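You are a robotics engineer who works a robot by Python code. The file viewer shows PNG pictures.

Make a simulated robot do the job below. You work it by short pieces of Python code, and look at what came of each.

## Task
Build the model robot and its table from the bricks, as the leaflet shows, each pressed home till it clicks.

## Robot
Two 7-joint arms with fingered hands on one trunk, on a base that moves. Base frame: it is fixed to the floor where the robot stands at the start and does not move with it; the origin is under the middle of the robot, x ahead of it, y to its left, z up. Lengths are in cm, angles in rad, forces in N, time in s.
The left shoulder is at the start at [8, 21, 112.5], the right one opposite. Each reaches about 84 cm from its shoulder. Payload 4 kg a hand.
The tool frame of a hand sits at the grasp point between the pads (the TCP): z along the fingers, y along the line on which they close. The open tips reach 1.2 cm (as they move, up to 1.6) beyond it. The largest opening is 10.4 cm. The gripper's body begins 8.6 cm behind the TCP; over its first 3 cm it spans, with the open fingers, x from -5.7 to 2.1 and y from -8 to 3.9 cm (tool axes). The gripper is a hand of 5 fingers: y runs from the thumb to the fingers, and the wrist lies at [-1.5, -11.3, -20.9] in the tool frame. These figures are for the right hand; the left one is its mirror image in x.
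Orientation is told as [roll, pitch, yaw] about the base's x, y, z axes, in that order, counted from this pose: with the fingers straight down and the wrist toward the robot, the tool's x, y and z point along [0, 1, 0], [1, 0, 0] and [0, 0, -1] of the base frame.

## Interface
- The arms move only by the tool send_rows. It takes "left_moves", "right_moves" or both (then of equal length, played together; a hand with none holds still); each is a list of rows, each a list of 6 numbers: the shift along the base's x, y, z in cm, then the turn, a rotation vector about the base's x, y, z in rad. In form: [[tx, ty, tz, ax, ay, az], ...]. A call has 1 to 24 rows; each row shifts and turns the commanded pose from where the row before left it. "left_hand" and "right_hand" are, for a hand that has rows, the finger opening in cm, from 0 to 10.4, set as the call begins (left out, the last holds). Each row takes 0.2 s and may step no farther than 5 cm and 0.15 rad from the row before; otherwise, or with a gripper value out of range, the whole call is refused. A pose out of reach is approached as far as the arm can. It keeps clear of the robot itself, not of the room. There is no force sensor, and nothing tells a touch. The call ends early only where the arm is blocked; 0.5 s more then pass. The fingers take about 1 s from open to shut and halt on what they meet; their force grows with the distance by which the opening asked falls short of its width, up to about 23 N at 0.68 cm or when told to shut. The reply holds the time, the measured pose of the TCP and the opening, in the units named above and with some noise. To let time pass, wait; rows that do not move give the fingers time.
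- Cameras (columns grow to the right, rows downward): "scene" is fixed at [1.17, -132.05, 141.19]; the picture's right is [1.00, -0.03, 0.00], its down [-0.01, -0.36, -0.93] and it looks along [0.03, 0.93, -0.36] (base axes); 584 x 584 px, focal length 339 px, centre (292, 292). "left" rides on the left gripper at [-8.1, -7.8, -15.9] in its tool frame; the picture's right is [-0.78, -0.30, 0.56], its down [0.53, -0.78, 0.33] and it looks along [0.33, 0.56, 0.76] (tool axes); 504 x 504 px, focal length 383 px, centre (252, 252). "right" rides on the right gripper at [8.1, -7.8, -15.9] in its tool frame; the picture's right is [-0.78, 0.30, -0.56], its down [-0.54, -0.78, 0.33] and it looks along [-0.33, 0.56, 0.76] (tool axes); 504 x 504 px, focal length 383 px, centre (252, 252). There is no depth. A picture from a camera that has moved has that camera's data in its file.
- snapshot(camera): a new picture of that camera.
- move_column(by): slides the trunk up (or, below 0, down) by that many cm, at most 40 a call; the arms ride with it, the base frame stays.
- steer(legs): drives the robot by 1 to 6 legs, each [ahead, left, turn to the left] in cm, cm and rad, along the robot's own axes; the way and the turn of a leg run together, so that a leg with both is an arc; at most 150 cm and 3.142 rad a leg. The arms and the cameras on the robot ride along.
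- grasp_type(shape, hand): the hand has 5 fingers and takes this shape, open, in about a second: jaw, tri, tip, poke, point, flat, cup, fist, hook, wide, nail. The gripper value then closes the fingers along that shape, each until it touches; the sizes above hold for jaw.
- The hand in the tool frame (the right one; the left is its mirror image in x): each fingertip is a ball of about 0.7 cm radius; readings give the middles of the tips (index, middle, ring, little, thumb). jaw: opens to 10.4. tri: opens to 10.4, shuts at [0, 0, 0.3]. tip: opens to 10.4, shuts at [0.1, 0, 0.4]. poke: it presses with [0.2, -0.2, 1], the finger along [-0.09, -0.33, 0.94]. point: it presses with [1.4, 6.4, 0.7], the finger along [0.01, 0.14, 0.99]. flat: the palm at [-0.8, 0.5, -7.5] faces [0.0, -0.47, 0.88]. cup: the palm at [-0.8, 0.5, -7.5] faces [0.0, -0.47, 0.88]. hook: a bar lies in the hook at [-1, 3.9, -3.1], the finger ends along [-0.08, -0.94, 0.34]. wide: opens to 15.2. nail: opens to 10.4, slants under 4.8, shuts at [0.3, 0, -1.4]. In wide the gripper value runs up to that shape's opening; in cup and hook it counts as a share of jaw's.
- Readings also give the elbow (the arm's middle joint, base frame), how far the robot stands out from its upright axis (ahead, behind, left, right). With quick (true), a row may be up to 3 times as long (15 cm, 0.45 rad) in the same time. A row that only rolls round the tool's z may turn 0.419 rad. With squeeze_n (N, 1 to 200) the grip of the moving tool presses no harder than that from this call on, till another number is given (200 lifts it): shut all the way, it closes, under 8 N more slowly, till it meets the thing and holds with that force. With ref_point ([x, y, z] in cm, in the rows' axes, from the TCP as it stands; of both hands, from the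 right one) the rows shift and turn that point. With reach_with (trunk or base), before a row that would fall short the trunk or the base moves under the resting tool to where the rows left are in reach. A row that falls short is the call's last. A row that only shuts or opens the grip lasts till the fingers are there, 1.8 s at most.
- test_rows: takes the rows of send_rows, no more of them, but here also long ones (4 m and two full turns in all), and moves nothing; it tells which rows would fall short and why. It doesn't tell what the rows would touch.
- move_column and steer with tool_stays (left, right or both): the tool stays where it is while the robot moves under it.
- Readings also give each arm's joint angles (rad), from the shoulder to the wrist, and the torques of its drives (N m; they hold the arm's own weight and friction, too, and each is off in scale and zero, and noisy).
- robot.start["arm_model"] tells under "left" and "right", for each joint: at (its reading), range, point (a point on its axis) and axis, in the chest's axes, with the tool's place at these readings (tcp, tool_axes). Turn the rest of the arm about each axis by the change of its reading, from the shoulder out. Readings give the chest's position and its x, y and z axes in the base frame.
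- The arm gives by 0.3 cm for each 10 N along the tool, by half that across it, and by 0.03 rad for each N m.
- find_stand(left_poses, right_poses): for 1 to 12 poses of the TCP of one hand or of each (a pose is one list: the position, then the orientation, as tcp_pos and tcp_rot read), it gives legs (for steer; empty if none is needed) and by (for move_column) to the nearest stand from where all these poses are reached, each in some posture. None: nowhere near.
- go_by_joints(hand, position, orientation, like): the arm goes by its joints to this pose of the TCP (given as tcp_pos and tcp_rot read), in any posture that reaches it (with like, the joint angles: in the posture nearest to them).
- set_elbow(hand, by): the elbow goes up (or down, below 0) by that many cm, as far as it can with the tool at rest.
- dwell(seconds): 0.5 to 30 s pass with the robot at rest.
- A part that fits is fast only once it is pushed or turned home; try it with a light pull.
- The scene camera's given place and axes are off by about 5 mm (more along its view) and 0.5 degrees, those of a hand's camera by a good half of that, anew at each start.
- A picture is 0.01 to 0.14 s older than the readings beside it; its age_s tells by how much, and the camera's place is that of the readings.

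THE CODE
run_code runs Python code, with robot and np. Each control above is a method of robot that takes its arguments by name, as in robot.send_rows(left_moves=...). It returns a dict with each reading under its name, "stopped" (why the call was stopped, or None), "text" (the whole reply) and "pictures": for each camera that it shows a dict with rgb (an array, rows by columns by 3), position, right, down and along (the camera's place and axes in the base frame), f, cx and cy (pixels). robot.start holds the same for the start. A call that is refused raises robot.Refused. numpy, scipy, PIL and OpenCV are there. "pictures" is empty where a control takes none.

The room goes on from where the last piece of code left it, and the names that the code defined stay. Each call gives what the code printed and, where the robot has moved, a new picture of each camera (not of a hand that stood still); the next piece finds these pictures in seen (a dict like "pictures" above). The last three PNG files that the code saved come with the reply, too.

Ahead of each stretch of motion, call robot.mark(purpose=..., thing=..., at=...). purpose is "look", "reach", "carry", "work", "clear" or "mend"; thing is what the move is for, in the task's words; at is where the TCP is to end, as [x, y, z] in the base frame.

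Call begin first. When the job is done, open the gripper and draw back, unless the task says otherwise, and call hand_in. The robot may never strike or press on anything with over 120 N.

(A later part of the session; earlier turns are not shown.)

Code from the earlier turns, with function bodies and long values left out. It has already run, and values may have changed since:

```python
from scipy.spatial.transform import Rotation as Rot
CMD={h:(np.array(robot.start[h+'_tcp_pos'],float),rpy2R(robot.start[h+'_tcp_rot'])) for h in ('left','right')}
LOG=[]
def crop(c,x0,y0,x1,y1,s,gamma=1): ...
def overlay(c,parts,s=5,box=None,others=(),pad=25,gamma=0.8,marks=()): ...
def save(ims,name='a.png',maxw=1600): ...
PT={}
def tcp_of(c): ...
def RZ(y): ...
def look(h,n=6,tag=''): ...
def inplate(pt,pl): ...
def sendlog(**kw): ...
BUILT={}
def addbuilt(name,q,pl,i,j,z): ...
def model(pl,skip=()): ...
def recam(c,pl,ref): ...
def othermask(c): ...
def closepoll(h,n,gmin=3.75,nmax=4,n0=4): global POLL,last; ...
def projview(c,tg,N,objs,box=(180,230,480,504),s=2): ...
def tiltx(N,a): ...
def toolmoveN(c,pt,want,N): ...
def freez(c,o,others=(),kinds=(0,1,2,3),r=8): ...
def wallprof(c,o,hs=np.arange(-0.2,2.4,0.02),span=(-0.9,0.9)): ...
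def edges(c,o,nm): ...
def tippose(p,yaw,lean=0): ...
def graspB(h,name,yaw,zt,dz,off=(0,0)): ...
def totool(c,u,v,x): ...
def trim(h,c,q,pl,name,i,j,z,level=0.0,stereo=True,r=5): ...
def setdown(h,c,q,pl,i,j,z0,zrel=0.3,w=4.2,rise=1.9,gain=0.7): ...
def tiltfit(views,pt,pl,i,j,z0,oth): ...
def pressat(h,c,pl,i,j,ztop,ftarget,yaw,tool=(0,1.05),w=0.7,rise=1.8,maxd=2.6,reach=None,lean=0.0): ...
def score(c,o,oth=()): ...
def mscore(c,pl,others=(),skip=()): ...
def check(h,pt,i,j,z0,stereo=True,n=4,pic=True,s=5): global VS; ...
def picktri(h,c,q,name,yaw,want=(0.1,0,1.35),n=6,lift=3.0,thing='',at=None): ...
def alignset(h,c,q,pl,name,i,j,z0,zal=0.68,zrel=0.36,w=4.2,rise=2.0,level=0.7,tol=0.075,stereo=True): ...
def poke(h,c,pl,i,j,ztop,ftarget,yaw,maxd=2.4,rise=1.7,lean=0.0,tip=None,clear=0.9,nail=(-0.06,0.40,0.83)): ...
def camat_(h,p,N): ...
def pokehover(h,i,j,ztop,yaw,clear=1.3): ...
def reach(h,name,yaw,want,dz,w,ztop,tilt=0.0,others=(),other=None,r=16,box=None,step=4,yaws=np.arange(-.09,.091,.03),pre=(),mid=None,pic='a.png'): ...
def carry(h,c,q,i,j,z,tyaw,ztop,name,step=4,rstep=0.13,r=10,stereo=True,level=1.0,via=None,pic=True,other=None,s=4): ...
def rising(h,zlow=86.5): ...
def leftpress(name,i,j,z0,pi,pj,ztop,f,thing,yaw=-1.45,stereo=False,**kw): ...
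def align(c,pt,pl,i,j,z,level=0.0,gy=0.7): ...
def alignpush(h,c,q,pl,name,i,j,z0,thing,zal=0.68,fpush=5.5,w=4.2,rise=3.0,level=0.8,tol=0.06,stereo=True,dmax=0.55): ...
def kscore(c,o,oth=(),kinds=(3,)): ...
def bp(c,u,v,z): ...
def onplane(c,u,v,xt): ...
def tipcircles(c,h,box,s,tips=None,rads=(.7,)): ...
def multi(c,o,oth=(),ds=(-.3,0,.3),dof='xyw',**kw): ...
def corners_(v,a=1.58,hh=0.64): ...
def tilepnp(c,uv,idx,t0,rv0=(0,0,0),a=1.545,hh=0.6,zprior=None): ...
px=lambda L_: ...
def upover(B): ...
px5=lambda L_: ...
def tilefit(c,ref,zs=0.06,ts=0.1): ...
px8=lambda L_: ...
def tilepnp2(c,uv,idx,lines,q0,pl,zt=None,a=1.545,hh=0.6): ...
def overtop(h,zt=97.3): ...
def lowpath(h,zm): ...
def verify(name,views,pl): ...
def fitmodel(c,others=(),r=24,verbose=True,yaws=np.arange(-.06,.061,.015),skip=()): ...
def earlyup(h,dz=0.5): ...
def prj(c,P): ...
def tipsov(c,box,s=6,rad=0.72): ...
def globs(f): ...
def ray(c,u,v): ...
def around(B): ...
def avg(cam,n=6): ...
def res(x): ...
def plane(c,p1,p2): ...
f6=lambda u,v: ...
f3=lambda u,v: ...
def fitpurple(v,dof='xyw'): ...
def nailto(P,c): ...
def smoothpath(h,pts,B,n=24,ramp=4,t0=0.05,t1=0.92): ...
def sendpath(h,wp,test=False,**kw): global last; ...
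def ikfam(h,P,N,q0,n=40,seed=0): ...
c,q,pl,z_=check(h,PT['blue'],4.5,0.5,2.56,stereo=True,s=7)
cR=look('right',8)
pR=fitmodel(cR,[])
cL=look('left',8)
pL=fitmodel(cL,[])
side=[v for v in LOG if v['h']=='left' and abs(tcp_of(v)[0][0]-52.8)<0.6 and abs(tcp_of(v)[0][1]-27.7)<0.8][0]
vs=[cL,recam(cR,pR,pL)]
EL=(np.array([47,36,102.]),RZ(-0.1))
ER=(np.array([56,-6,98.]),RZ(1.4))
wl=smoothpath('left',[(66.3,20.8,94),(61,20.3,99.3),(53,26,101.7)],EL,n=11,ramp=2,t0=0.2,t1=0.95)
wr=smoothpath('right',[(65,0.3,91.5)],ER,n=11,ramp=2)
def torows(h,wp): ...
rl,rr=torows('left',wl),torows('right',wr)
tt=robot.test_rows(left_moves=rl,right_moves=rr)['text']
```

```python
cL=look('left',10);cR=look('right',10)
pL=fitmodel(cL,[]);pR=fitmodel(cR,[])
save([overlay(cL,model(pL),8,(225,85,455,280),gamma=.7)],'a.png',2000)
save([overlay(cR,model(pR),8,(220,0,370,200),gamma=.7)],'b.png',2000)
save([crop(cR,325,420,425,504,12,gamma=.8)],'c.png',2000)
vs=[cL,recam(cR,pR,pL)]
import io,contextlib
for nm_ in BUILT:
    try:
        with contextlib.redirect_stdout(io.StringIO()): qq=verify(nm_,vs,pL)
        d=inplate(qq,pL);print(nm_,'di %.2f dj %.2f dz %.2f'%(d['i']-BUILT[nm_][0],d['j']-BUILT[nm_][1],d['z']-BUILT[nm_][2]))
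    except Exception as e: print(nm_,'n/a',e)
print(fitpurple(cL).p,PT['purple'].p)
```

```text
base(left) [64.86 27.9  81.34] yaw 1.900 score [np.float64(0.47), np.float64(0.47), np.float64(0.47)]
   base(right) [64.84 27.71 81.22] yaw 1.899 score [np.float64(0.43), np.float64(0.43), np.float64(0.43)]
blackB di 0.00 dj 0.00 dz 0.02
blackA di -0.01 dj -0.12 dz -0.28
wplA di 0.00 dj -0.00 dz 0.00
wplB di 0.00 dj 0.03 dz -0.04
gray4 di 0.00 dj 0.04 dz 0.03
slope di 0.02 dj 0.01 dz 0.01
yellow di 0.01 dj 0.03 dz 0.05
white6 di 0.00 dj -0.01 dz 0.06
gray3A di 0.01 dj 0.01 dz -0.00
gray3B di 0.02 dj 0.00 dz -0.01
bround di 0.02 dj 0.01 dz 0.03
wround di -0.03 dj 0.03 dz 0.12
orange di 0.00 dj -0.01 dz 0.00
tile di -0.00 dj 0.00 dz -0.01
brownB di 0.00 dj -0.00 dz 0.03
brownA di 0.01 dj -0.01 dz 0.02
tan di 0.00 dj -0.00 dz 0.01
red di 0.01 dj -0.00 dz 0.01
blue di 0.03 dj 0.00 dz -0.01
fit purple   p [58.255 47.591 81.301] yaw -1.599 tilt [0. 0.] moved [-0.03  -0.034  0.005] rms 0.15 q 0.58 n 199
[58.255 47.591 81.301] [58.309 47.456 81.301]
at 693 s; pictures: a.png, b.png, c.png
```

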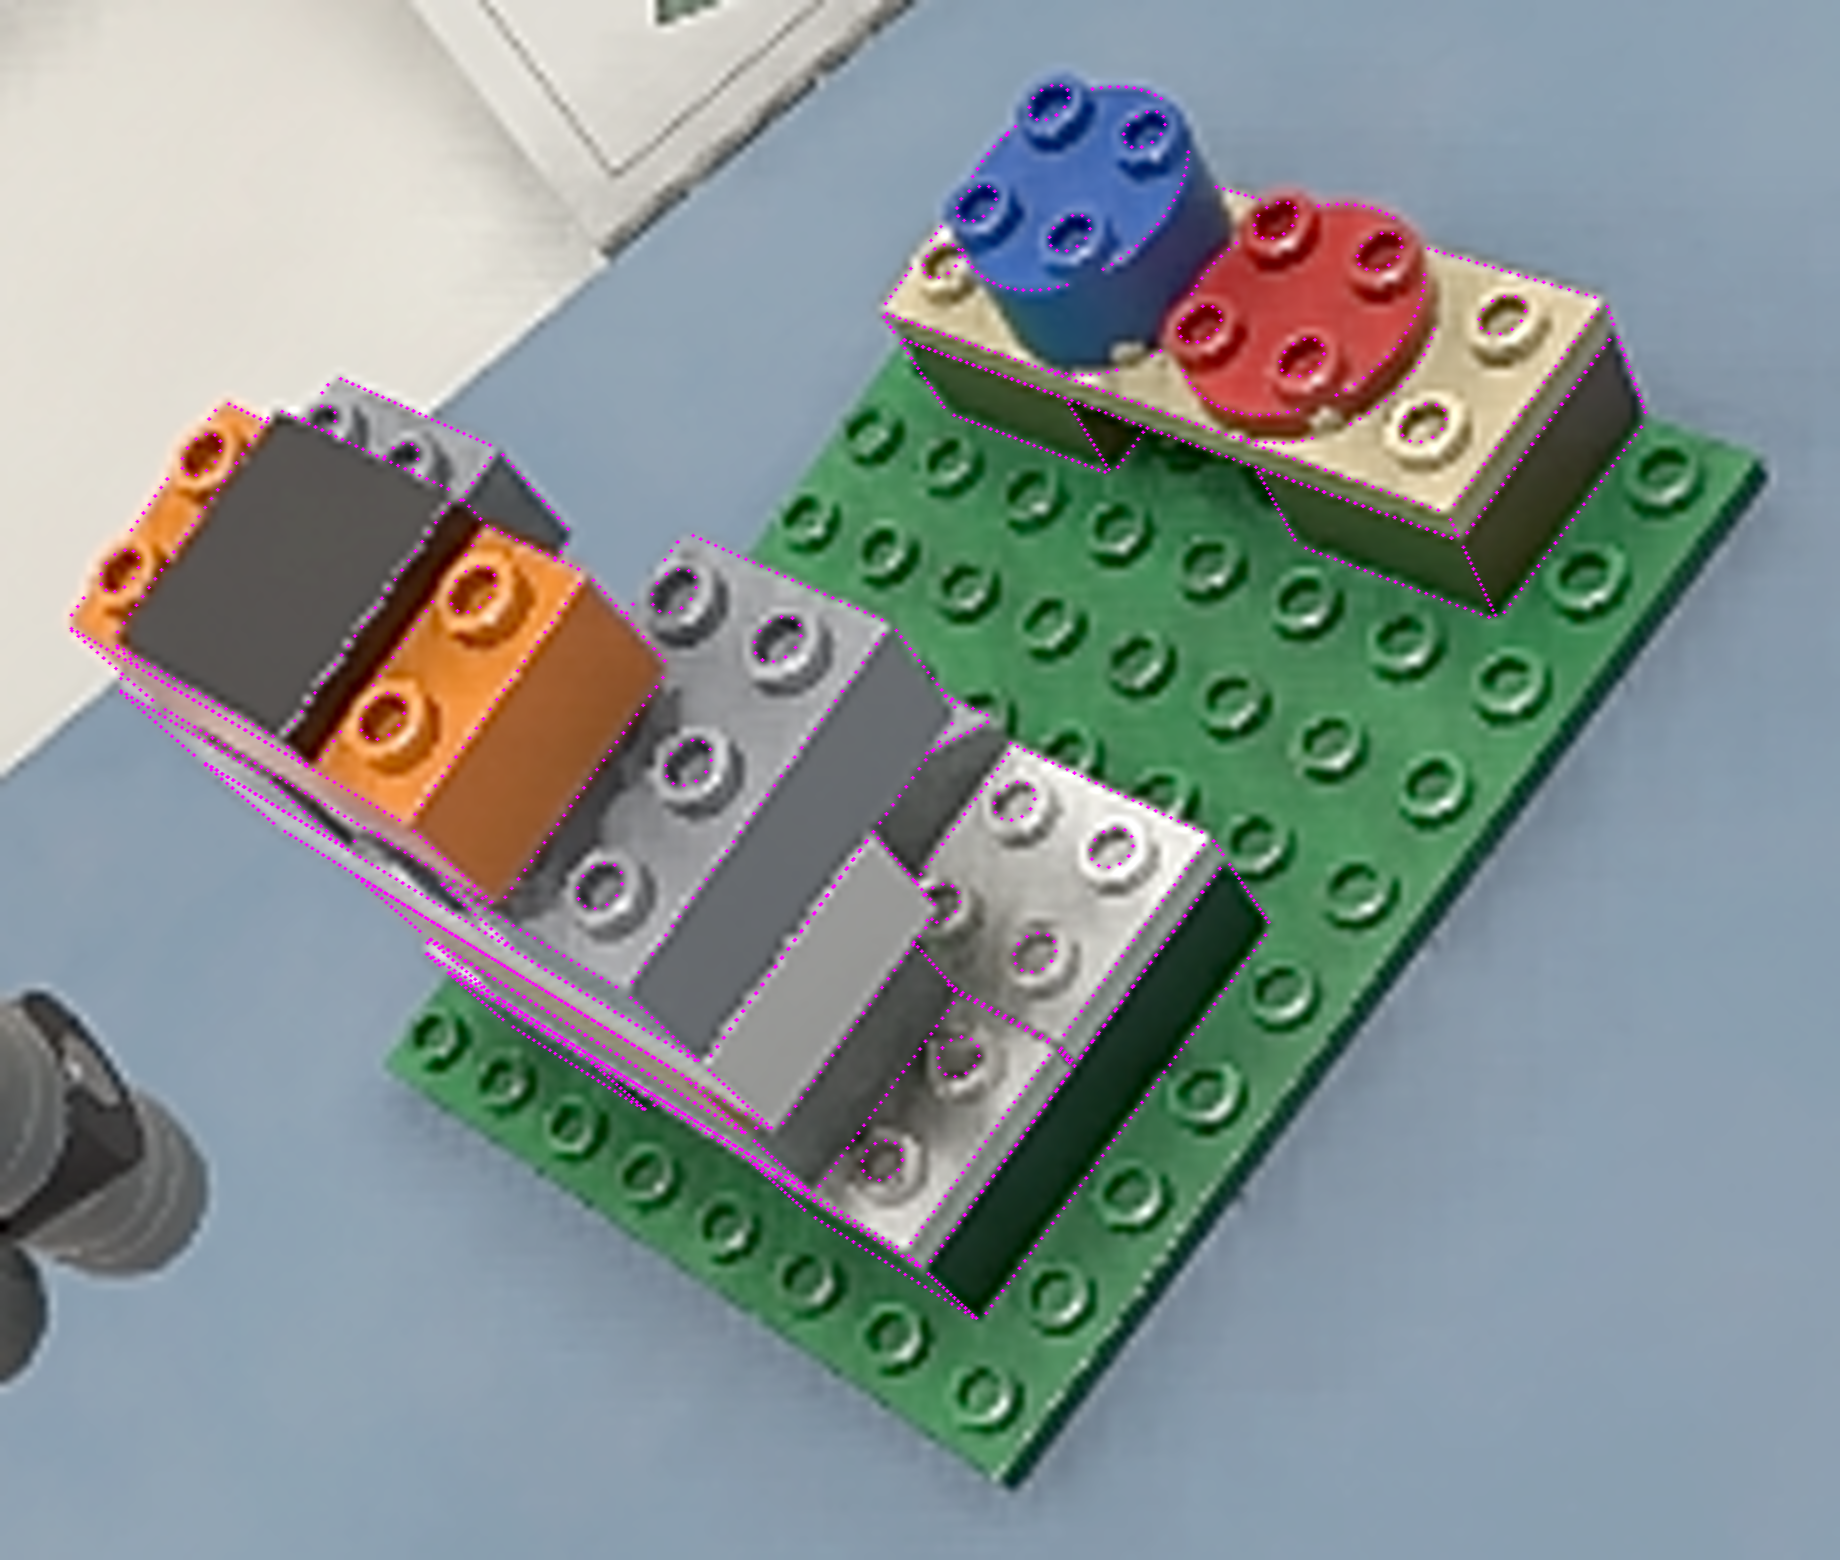

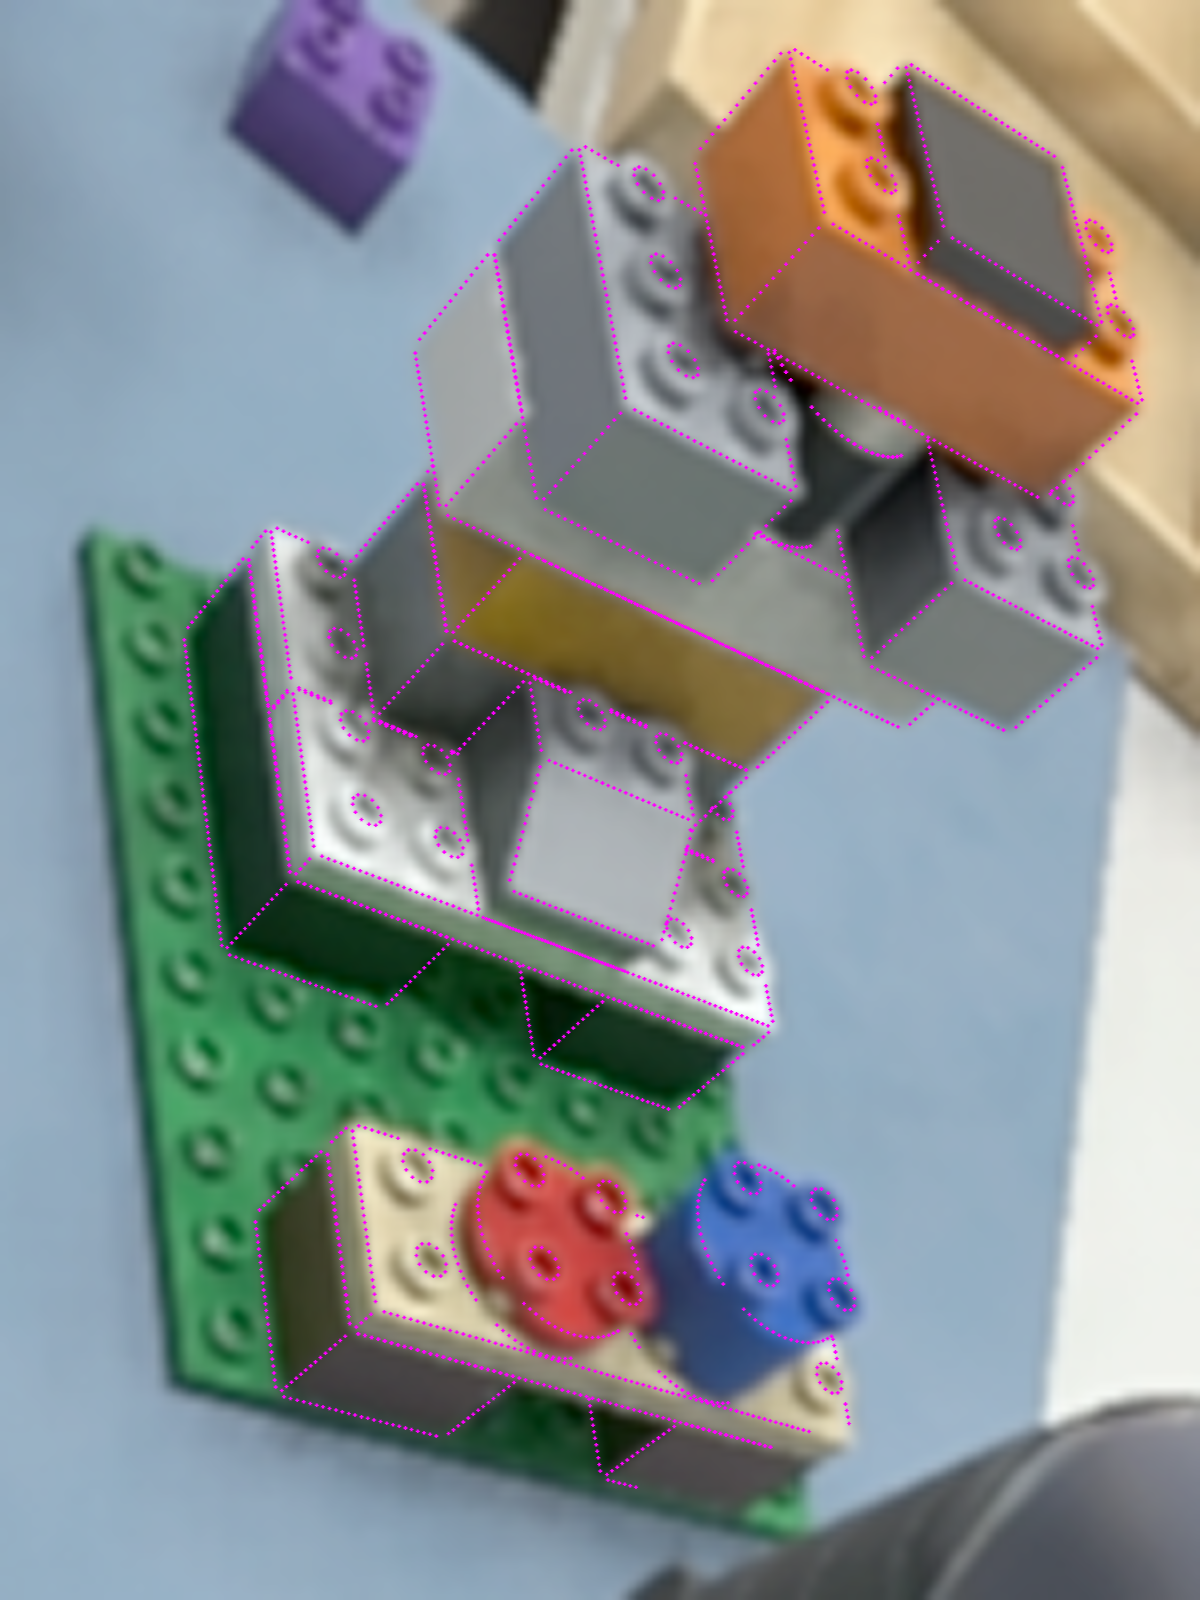

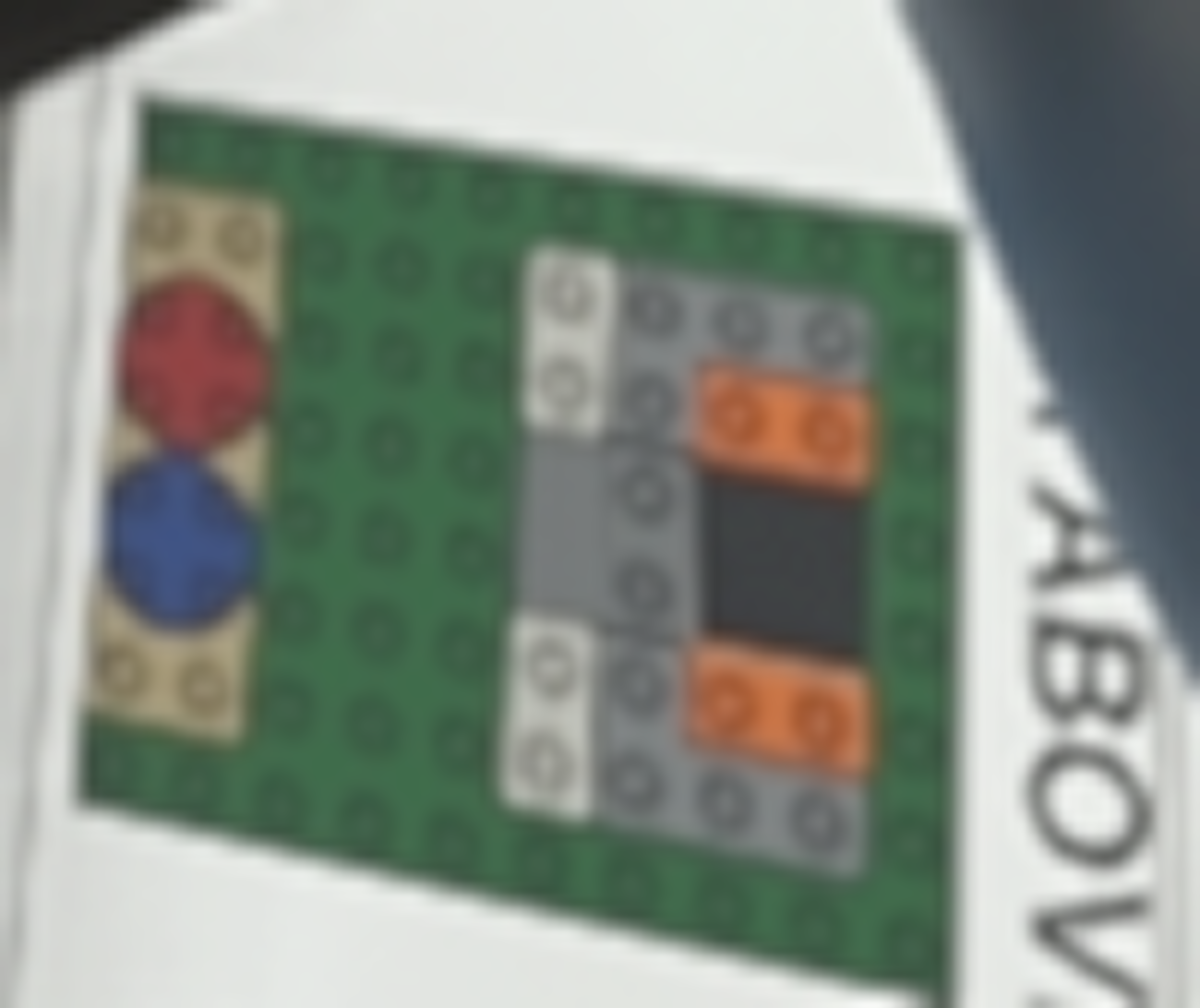

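Request:
hand_in()

```text
Handed in.
```

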